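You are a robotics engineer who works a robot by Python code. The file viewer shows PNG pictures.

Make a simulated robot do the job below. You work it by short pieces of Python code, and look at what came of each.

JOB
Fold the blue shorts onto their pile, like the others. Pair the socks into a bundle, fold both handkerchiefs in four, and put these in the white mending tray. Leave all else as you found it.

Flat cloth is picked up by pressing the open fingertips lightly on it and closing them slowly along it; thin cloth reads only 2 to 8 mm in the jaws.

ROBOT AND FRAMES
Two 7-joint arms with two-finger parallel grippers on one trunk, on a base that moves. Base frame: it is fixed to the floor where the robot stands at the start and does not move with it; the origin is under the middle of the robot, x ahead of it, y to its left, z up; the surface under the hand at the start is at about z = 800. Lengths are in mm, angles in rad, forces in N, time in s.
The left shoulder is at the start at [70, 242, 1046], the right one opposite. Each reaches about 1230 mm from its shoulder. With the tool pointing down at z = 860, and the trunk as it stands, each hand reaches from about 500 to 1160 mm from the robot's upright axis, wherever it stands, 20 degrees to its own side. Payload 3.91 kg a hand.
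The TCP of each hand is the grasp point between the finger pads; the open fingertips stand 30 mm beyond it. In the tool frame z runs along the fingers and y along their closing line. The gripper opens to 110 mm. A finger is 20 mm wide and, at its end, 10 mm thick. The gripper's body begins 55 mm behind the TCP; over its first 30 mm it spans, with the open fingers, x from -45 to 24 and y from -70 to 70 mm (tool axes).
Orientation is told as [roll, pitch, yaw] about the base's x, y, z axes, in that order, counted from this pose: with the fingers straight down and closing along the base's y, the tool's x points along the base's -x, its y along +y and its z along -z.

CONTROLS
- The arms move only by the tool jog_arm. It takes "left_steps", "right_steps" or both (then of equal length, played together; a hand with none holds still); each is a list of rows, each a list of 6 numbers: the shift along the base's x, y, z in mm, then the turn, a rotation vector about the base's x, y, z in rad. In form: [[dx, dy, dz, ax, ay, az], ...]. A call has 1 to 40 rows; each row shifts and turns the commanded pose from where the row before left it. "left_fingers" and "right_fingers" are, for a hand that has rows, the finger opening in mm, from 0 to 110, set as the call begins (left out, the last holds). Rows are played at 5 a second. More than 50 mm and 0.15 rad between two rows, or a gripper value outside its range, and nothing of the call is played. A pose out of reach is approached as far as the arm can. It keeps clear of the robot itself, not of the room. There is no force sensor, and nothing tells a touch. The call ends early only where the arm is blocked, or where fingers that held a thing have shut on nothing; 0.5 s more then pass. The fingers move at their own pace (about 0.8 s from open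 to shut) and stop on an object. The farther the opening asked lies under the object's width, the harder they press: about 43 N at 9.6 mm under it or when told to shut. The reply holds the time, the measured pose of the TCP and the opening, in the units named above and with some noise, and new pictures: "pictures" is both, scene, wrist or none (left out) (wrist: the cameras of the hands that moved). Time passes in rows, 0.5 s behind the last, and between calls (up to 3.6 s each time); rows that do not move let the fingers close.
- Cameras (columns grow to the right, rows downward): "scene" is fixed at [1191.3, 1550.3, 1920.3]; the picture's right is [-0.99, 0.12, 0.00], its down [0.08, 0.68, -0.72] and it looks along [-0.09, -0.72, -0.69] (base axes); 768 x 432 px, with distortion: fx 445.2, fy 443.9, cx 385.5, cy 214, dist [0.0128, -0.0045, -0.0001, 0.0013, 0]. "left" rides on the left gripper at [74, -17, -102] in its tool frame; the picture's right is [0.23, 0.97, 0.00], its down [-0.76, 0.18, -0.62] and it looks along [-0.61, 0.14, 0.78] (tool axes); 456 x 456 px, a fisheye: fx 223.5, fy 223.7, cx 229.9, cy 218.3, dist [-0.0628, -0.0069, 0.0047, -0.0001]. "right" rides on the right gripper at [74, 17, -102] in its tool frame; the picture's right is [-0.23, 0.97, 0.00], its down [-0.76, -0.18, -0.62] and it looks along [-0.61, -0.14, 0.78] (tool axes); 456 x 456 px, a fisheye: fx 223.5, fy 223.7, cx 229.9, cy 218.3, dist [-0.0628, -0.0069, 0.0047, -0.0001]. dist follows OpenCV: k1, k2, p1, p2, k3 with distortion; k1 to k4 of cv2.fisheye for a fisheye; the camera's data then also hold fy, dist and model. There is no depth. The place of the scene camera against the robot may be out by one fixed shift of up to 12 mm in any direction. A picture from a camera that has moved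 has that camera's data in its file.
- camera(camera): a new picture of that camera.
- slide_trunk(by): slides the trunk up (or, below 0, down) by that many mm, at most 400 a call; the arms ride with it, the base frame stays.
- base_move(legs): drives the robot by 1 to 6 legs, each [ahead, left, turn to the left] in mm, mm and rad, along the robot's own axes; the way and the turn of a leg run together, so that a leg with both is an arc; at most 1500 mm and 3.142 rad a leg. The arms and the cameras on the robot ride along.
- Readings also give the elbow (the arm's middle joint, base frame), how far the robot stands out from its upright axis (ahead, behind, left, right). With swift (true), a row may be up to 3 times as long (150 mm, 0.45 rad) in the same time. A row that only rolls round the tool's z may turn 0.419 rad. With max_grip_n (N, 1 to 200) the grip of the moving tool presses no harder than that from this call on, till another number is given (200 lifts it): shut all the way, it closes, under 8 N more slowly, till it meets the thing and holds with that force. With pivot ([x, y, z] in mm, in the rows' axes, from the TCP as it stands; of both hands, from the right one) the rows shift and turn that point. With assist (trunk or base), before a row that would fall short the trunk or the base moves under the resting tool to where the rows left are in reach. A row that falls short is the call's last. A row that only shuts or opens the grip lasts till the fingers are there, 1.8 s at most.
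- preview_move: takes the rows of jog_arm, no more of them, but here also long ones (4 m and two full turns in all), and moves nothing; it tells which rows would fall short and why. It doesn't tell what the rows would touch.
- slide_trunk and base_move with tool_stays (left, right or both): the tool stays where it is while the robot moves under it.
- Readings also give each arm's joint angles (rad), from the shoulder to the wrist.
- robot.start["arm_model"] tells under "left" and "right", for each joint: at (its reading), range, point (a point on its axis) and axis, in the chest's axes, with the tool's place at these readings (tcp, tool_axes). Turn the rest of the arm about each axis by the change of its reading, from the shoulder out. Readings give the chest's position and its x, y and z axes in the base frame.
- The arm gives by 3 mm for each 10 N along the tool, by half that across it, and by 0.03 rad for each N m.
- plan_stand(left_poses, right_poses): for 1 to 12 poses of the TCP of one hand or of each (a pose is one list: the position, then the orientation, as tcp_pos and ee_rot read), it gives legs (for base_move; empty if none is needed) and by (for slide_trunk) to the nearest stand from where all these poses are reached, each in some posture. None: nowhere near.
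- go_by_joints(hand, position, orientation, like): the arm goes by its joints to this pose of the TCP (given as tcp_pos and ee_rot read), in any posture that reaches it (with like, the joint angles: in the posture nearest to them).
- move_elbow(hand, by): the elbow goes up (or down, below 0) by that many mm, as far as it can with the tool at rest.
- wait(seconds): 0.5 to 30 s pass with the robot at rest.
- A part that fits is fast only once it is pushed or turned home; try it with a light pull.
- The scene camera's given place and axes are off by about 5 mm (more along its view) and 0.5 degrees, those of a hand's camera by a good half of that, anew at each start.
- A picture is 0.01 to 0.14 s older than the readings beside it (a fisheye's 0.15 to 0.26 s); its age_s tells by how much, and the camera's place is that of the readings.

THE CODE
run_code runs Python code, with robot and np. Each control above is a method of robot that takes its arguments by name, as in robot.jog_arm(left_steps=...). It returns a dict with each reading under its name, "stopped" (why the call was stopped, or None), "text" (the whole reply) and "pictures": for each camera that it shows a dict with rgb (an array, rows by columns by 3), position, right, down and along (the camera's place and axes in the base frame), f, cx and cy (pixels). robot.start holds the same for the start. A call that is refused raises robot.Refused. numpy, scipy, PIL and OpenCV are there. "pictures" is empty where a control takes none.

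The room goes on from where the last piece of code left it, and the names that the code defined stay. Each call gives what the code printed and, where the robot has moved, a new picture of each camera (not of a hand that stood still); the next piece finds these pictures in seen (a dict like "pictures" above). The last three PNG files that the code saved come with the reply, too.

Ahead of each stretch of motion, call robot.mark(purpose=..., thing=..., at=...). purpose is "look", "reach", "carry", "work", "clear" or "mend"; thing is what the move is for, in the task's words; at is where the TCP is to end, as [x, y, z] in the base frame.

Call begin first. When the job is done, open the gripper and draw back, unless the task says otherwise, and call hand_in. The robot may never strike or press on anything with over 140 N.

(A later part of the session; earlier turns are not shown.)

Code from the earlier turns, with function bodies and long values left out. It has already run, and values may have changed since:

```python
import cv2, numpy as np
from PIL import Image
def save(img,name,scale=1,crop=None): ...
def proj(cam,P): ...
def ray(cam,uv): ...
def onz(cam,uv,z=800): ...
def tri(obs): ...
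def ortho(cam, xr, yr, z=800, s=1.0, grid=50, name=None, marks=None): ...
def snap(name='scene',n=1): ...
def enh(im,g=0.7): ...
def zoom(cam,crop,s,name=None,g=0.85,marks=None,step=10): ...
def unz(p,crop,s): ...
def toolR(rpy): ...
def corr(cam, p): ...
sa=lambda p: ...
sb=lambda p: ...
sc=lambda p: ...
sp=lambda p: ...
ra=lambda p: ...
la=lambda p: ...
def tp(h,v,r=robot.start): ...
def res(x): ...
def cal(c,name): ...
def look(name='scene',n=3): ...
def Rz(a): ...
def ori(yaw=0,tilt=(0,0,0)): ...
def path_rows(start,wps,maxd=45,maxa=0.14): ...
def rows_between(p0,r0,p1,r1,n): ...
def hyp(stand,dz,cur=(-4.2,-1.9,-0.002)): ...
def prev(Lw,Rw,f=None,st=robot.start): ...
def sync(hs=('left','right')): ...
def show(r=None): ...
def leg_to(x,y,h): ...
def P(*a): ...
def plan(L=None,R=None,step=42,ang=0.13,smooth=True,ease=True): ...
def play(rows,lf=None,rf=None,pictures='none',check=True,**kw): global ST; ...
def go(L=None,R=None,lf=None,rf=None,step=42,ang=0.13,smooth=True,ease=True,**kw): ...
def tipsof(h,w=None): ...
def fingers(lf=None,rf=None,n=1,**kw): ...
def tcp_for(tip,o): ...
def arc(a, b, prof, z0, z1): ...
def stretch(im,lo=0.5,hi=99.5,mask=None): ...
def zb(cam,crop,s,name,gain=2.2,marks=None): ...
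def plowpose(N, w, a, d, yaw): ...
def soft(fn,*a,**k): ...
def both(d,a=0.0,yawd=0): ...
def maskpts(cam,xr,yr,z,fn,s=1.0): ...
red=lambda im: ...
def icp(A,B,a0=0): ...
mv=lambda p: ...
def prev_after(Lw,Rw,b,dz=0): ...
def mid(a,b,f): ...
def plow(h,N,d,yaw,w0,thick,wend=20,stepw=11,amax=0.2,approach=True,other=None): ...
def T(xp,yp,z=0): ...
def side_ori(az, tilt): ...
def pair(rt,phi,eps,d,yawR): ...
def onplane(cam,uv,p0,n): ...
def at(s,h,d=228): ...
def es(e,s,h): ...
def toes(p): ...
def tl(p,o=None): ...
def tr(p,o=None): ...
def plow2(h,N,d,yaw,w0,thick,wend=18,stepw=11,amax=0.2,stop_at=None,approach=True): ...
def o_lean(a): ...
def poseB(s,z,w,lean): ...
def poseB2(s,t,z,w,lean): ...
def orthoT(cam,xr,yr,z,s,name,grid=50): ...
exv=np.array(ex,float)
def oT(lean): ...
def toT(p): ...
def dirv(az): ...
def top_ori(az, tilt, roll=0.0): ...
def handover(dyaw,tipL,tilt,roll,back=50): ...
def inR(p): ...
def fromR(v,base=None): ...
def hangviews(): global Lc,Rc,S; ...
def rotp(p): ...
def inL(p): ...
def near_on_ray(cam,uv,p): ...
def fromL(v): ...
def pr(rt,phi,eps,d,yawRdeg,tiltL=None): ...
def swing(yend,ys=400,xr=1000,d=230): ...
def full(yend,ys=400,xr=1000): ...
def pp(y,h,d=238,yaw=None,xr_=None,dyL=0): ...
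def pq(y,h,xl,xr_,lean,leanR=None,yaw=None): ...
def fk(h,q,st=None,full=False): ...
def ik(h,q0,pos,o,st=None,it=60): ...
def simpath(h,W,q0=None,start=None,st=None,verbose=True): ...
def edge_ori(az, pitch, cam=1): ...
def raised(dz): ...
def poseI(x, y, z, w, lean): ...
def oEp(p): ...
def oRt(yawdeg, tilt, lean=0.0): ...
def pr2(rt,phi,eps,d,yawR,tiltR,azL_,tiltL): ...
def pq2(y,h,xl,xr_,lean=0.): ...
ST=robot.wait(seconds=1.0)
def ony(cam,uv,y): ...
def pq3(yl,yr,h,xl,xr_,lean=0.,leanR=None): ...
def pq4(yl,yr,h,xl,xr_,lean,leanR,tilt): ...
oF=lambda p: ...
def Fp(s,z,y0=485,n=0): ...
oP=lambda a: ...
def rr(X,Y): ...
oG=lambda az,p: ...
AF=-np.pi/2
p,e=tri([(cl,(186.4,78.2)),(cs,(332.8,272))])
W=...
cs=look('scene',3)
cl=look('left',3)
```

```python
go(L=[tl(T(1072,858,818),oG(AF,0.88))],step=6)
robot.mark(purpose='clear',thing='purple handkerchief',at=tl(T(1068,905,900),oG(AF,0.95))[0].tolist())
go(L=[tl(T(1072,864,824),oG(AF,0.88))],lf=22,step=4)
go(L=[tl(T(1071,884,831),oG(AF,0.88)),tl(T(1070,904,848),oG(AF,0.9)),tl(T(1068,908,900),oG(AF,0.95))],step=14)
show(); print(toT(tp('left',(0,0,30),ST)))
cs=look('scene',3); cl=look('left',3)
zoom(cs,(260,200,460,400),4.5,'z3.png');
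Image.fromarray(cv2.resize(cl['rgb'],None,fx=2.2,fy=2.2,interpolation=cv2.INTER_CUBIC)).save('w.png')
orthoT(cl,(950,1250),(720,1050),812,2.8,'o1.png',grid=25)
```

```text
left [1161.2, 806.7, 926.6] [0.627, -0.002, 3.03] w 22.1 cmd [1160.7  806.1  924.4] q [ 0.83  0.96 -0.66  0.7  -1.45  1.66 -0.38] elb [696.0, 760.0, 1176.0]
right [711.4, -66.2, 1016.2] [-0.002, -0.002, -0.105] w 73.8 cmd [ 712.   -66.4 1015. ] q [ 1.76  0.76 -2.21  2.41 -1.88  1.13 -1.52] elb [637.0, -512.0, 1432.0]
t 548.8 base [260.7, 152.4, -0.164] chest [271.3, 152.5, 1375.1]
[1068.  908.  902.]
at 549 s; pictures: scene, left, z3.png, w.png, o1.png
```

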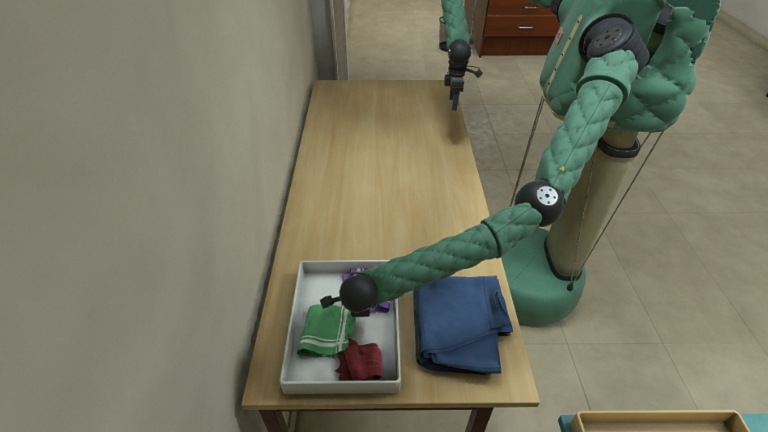

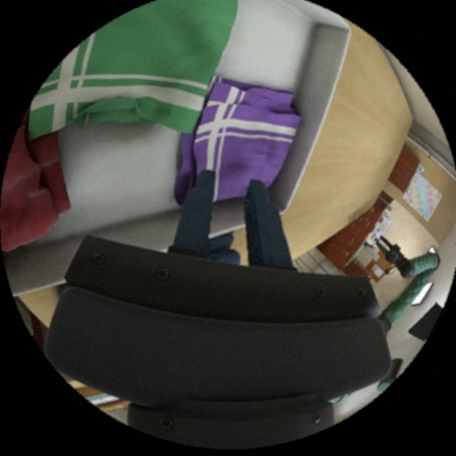

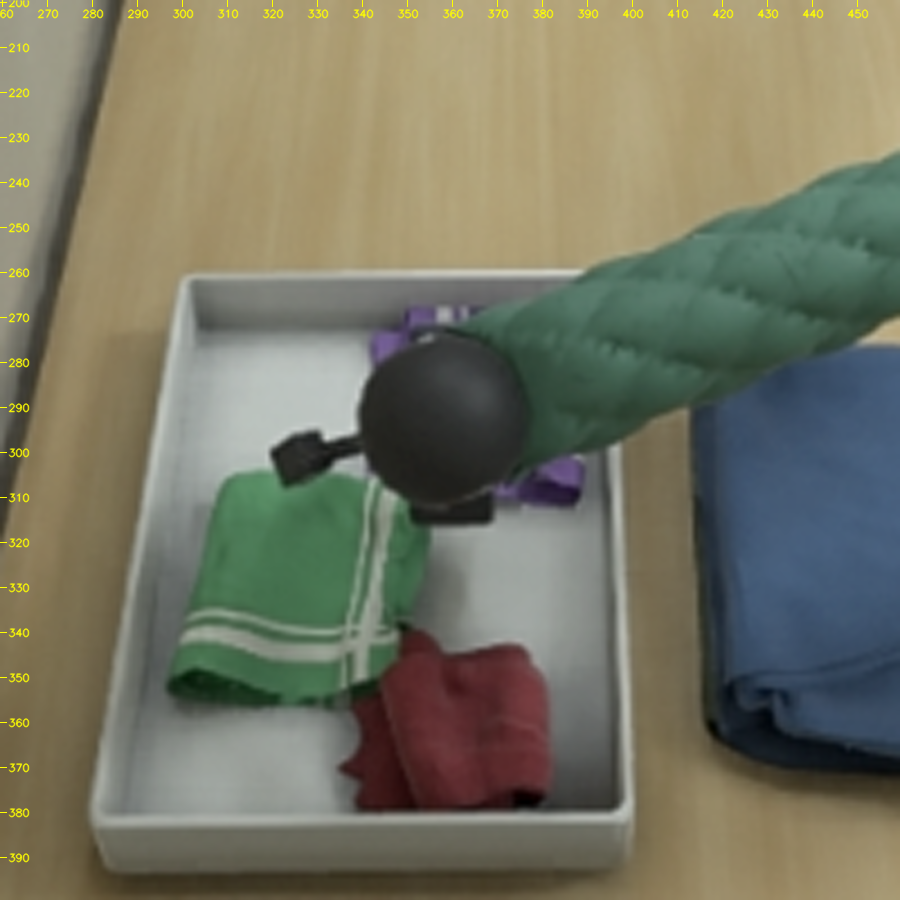

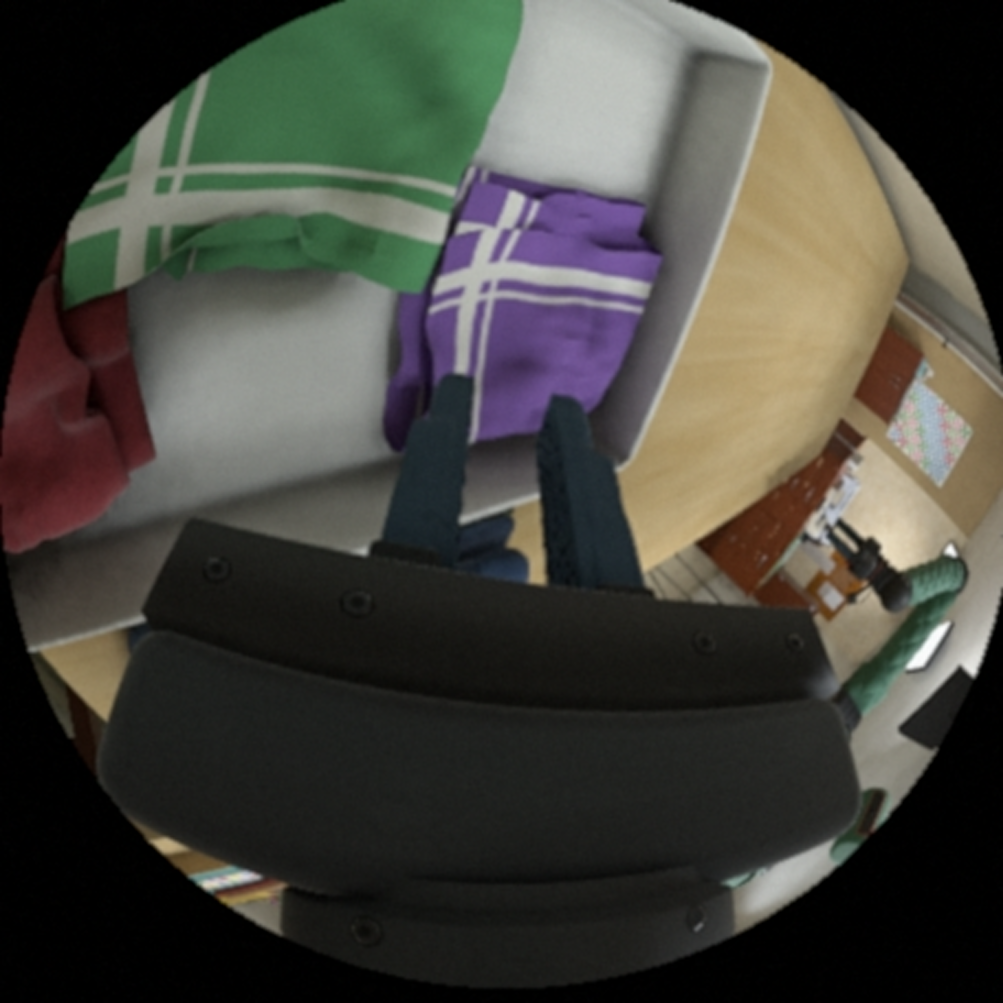

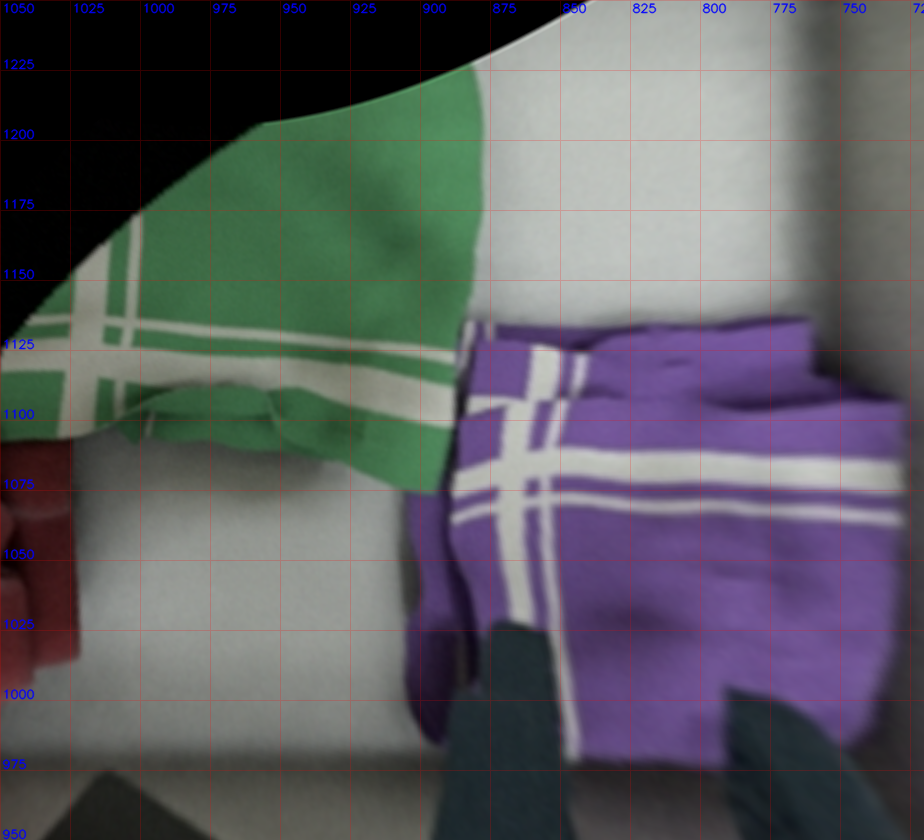

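```python
robot.mark(purpose='clear',thing='white mending tray',at=T(800,480,990).tolist())
W=[tl(T(1045,875,960),oG(-1.5,1.05)),tl(T(930,690,990),oG(-1.1,1.3)),tl(T(820,470,965),oG(-0.8,1.5))]
go(L=W,lf=80)
show()
cs=look('scene',8)
zoom(cs,(265,240,545,410),4.6,'z3.png',step=20);
orthoT(cs,(600,1310),(700,1200),815,1.6,'o.png',grid=50)
a=robot.start['pictures']['scene']['rgb']
Image.fromarray(cv2.resize(np.vstack([a,cs['rgb']]),None,fx=1.5,fy=1.5,interpolation=cv2.INTER_CUBIC)).save('cmp.png')
```

```text
left [863.5, 381.1, 996.0] [0.075, -0.002, -2.485] w 80.2 cmd [864.2 381.4 994.9] q [ 0.51  1.12 -0.77  2.26 -2.03  1.58  1.76] elb [592.0, 823.0, 1160.0]
right [711.4, -66.5, 1016.1] [-0.002, -0.002, -0.105] w 73.8 cmd [ 712.   -66.4 1015. ] q [ 1.76  0.76 -2.21  2.4  -1.88  1.13 -1.52] elb [639.0, -511.0, 1432.0]
t 552.8 base [260.7, 152.4, -0.166] chest [269.5, 150.5, 1374.7]
at 553 s; pictures: scene, left, z3.png, o.png, cmp.png
```

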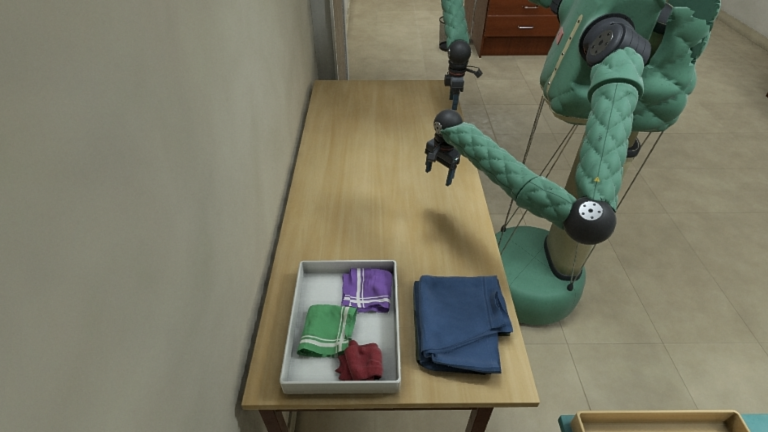

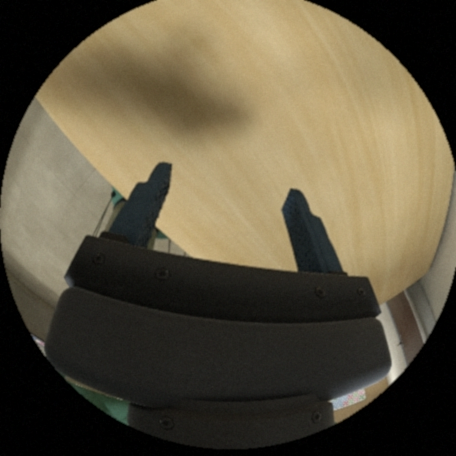

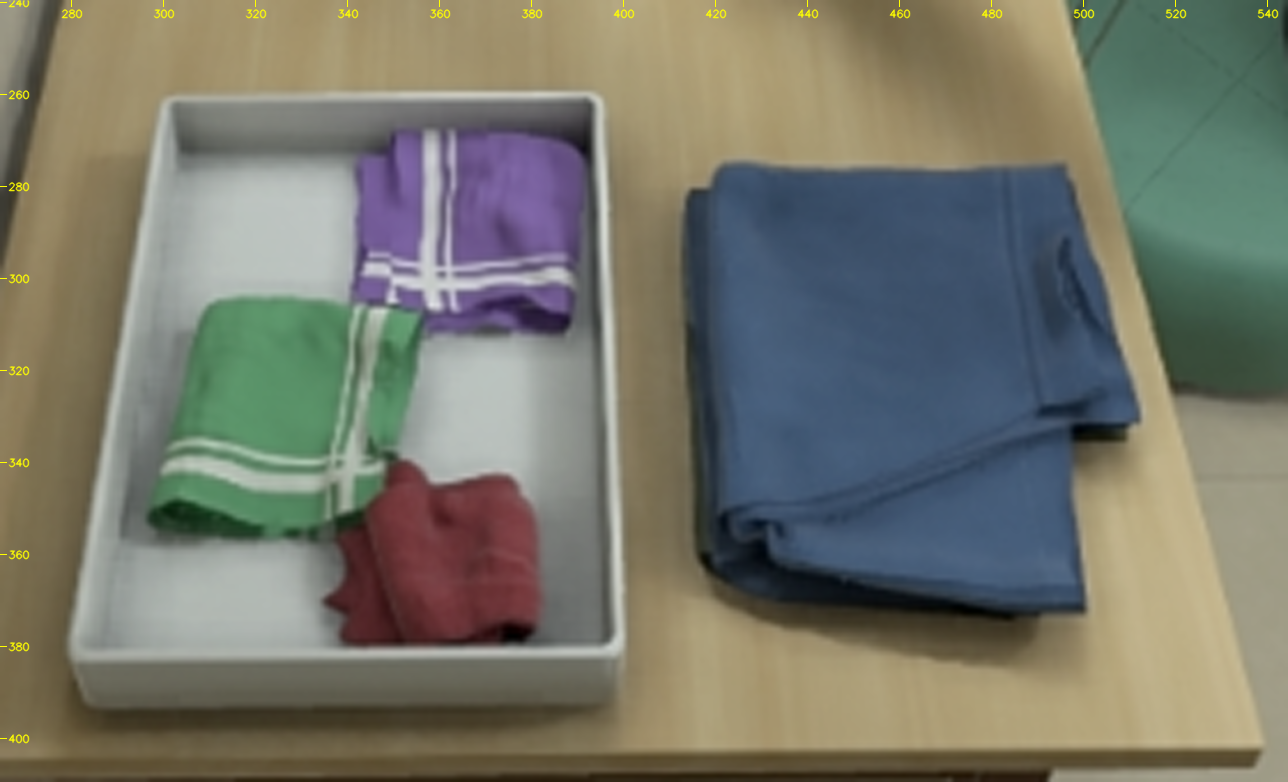

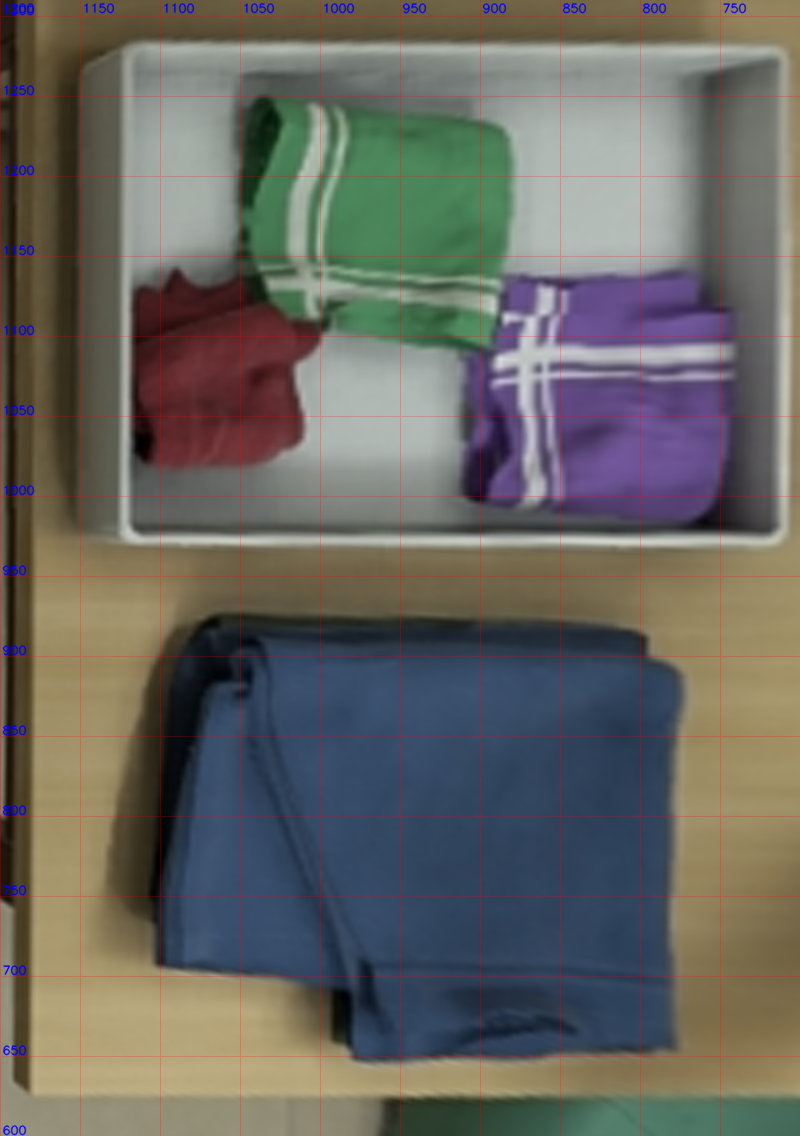

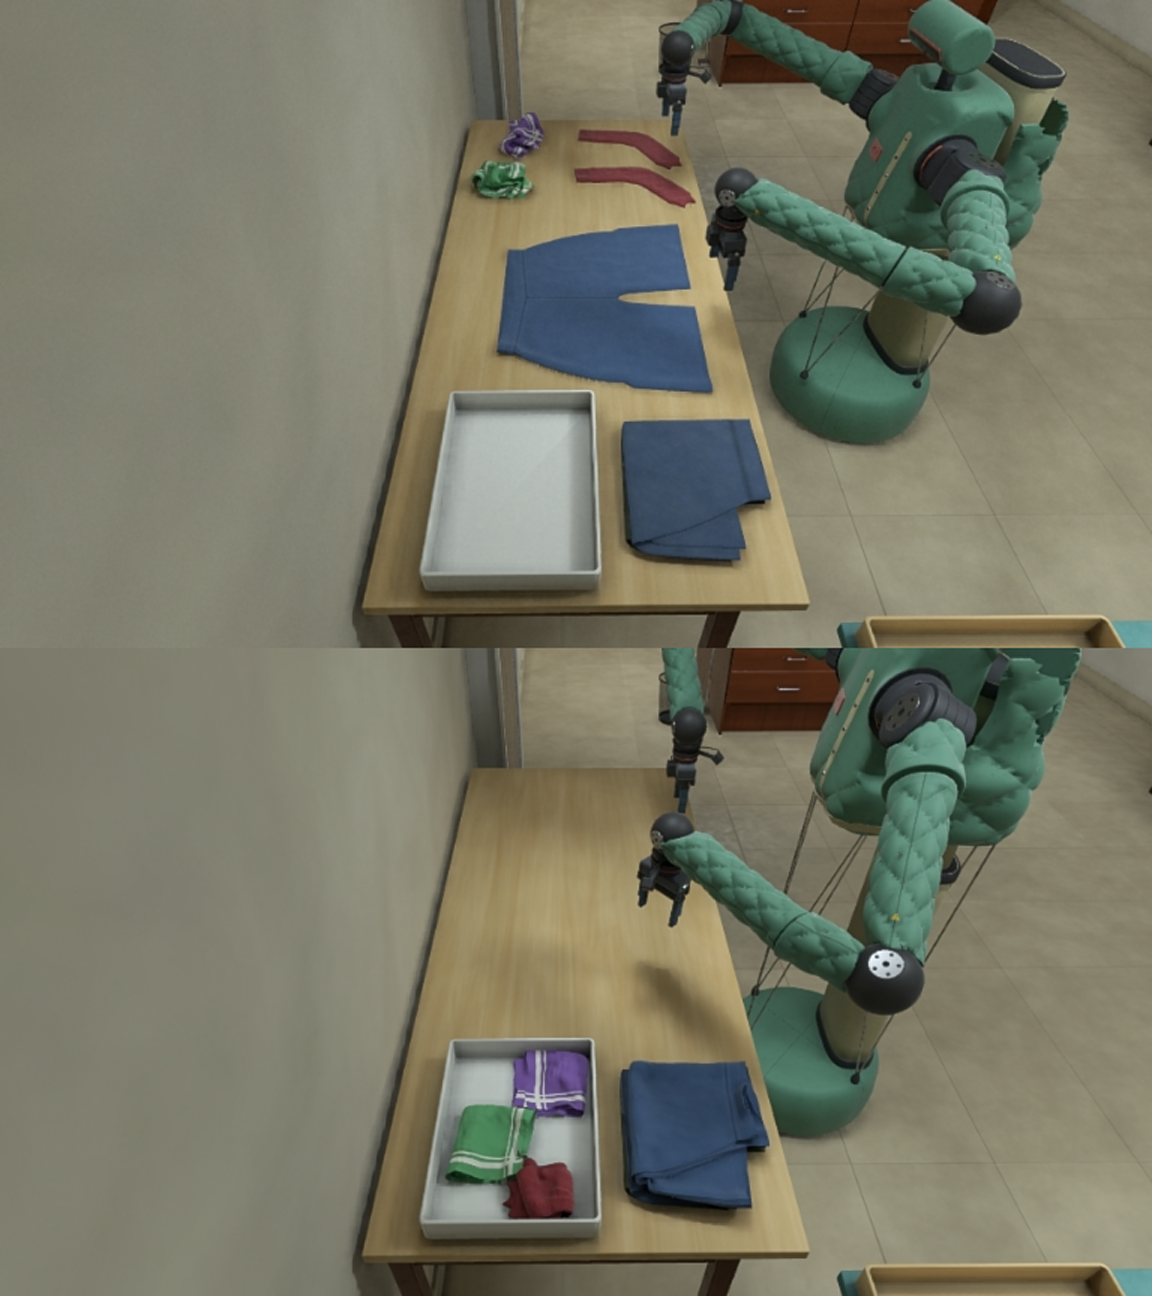

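Request:
hand_in()

```text
Handed in.
```

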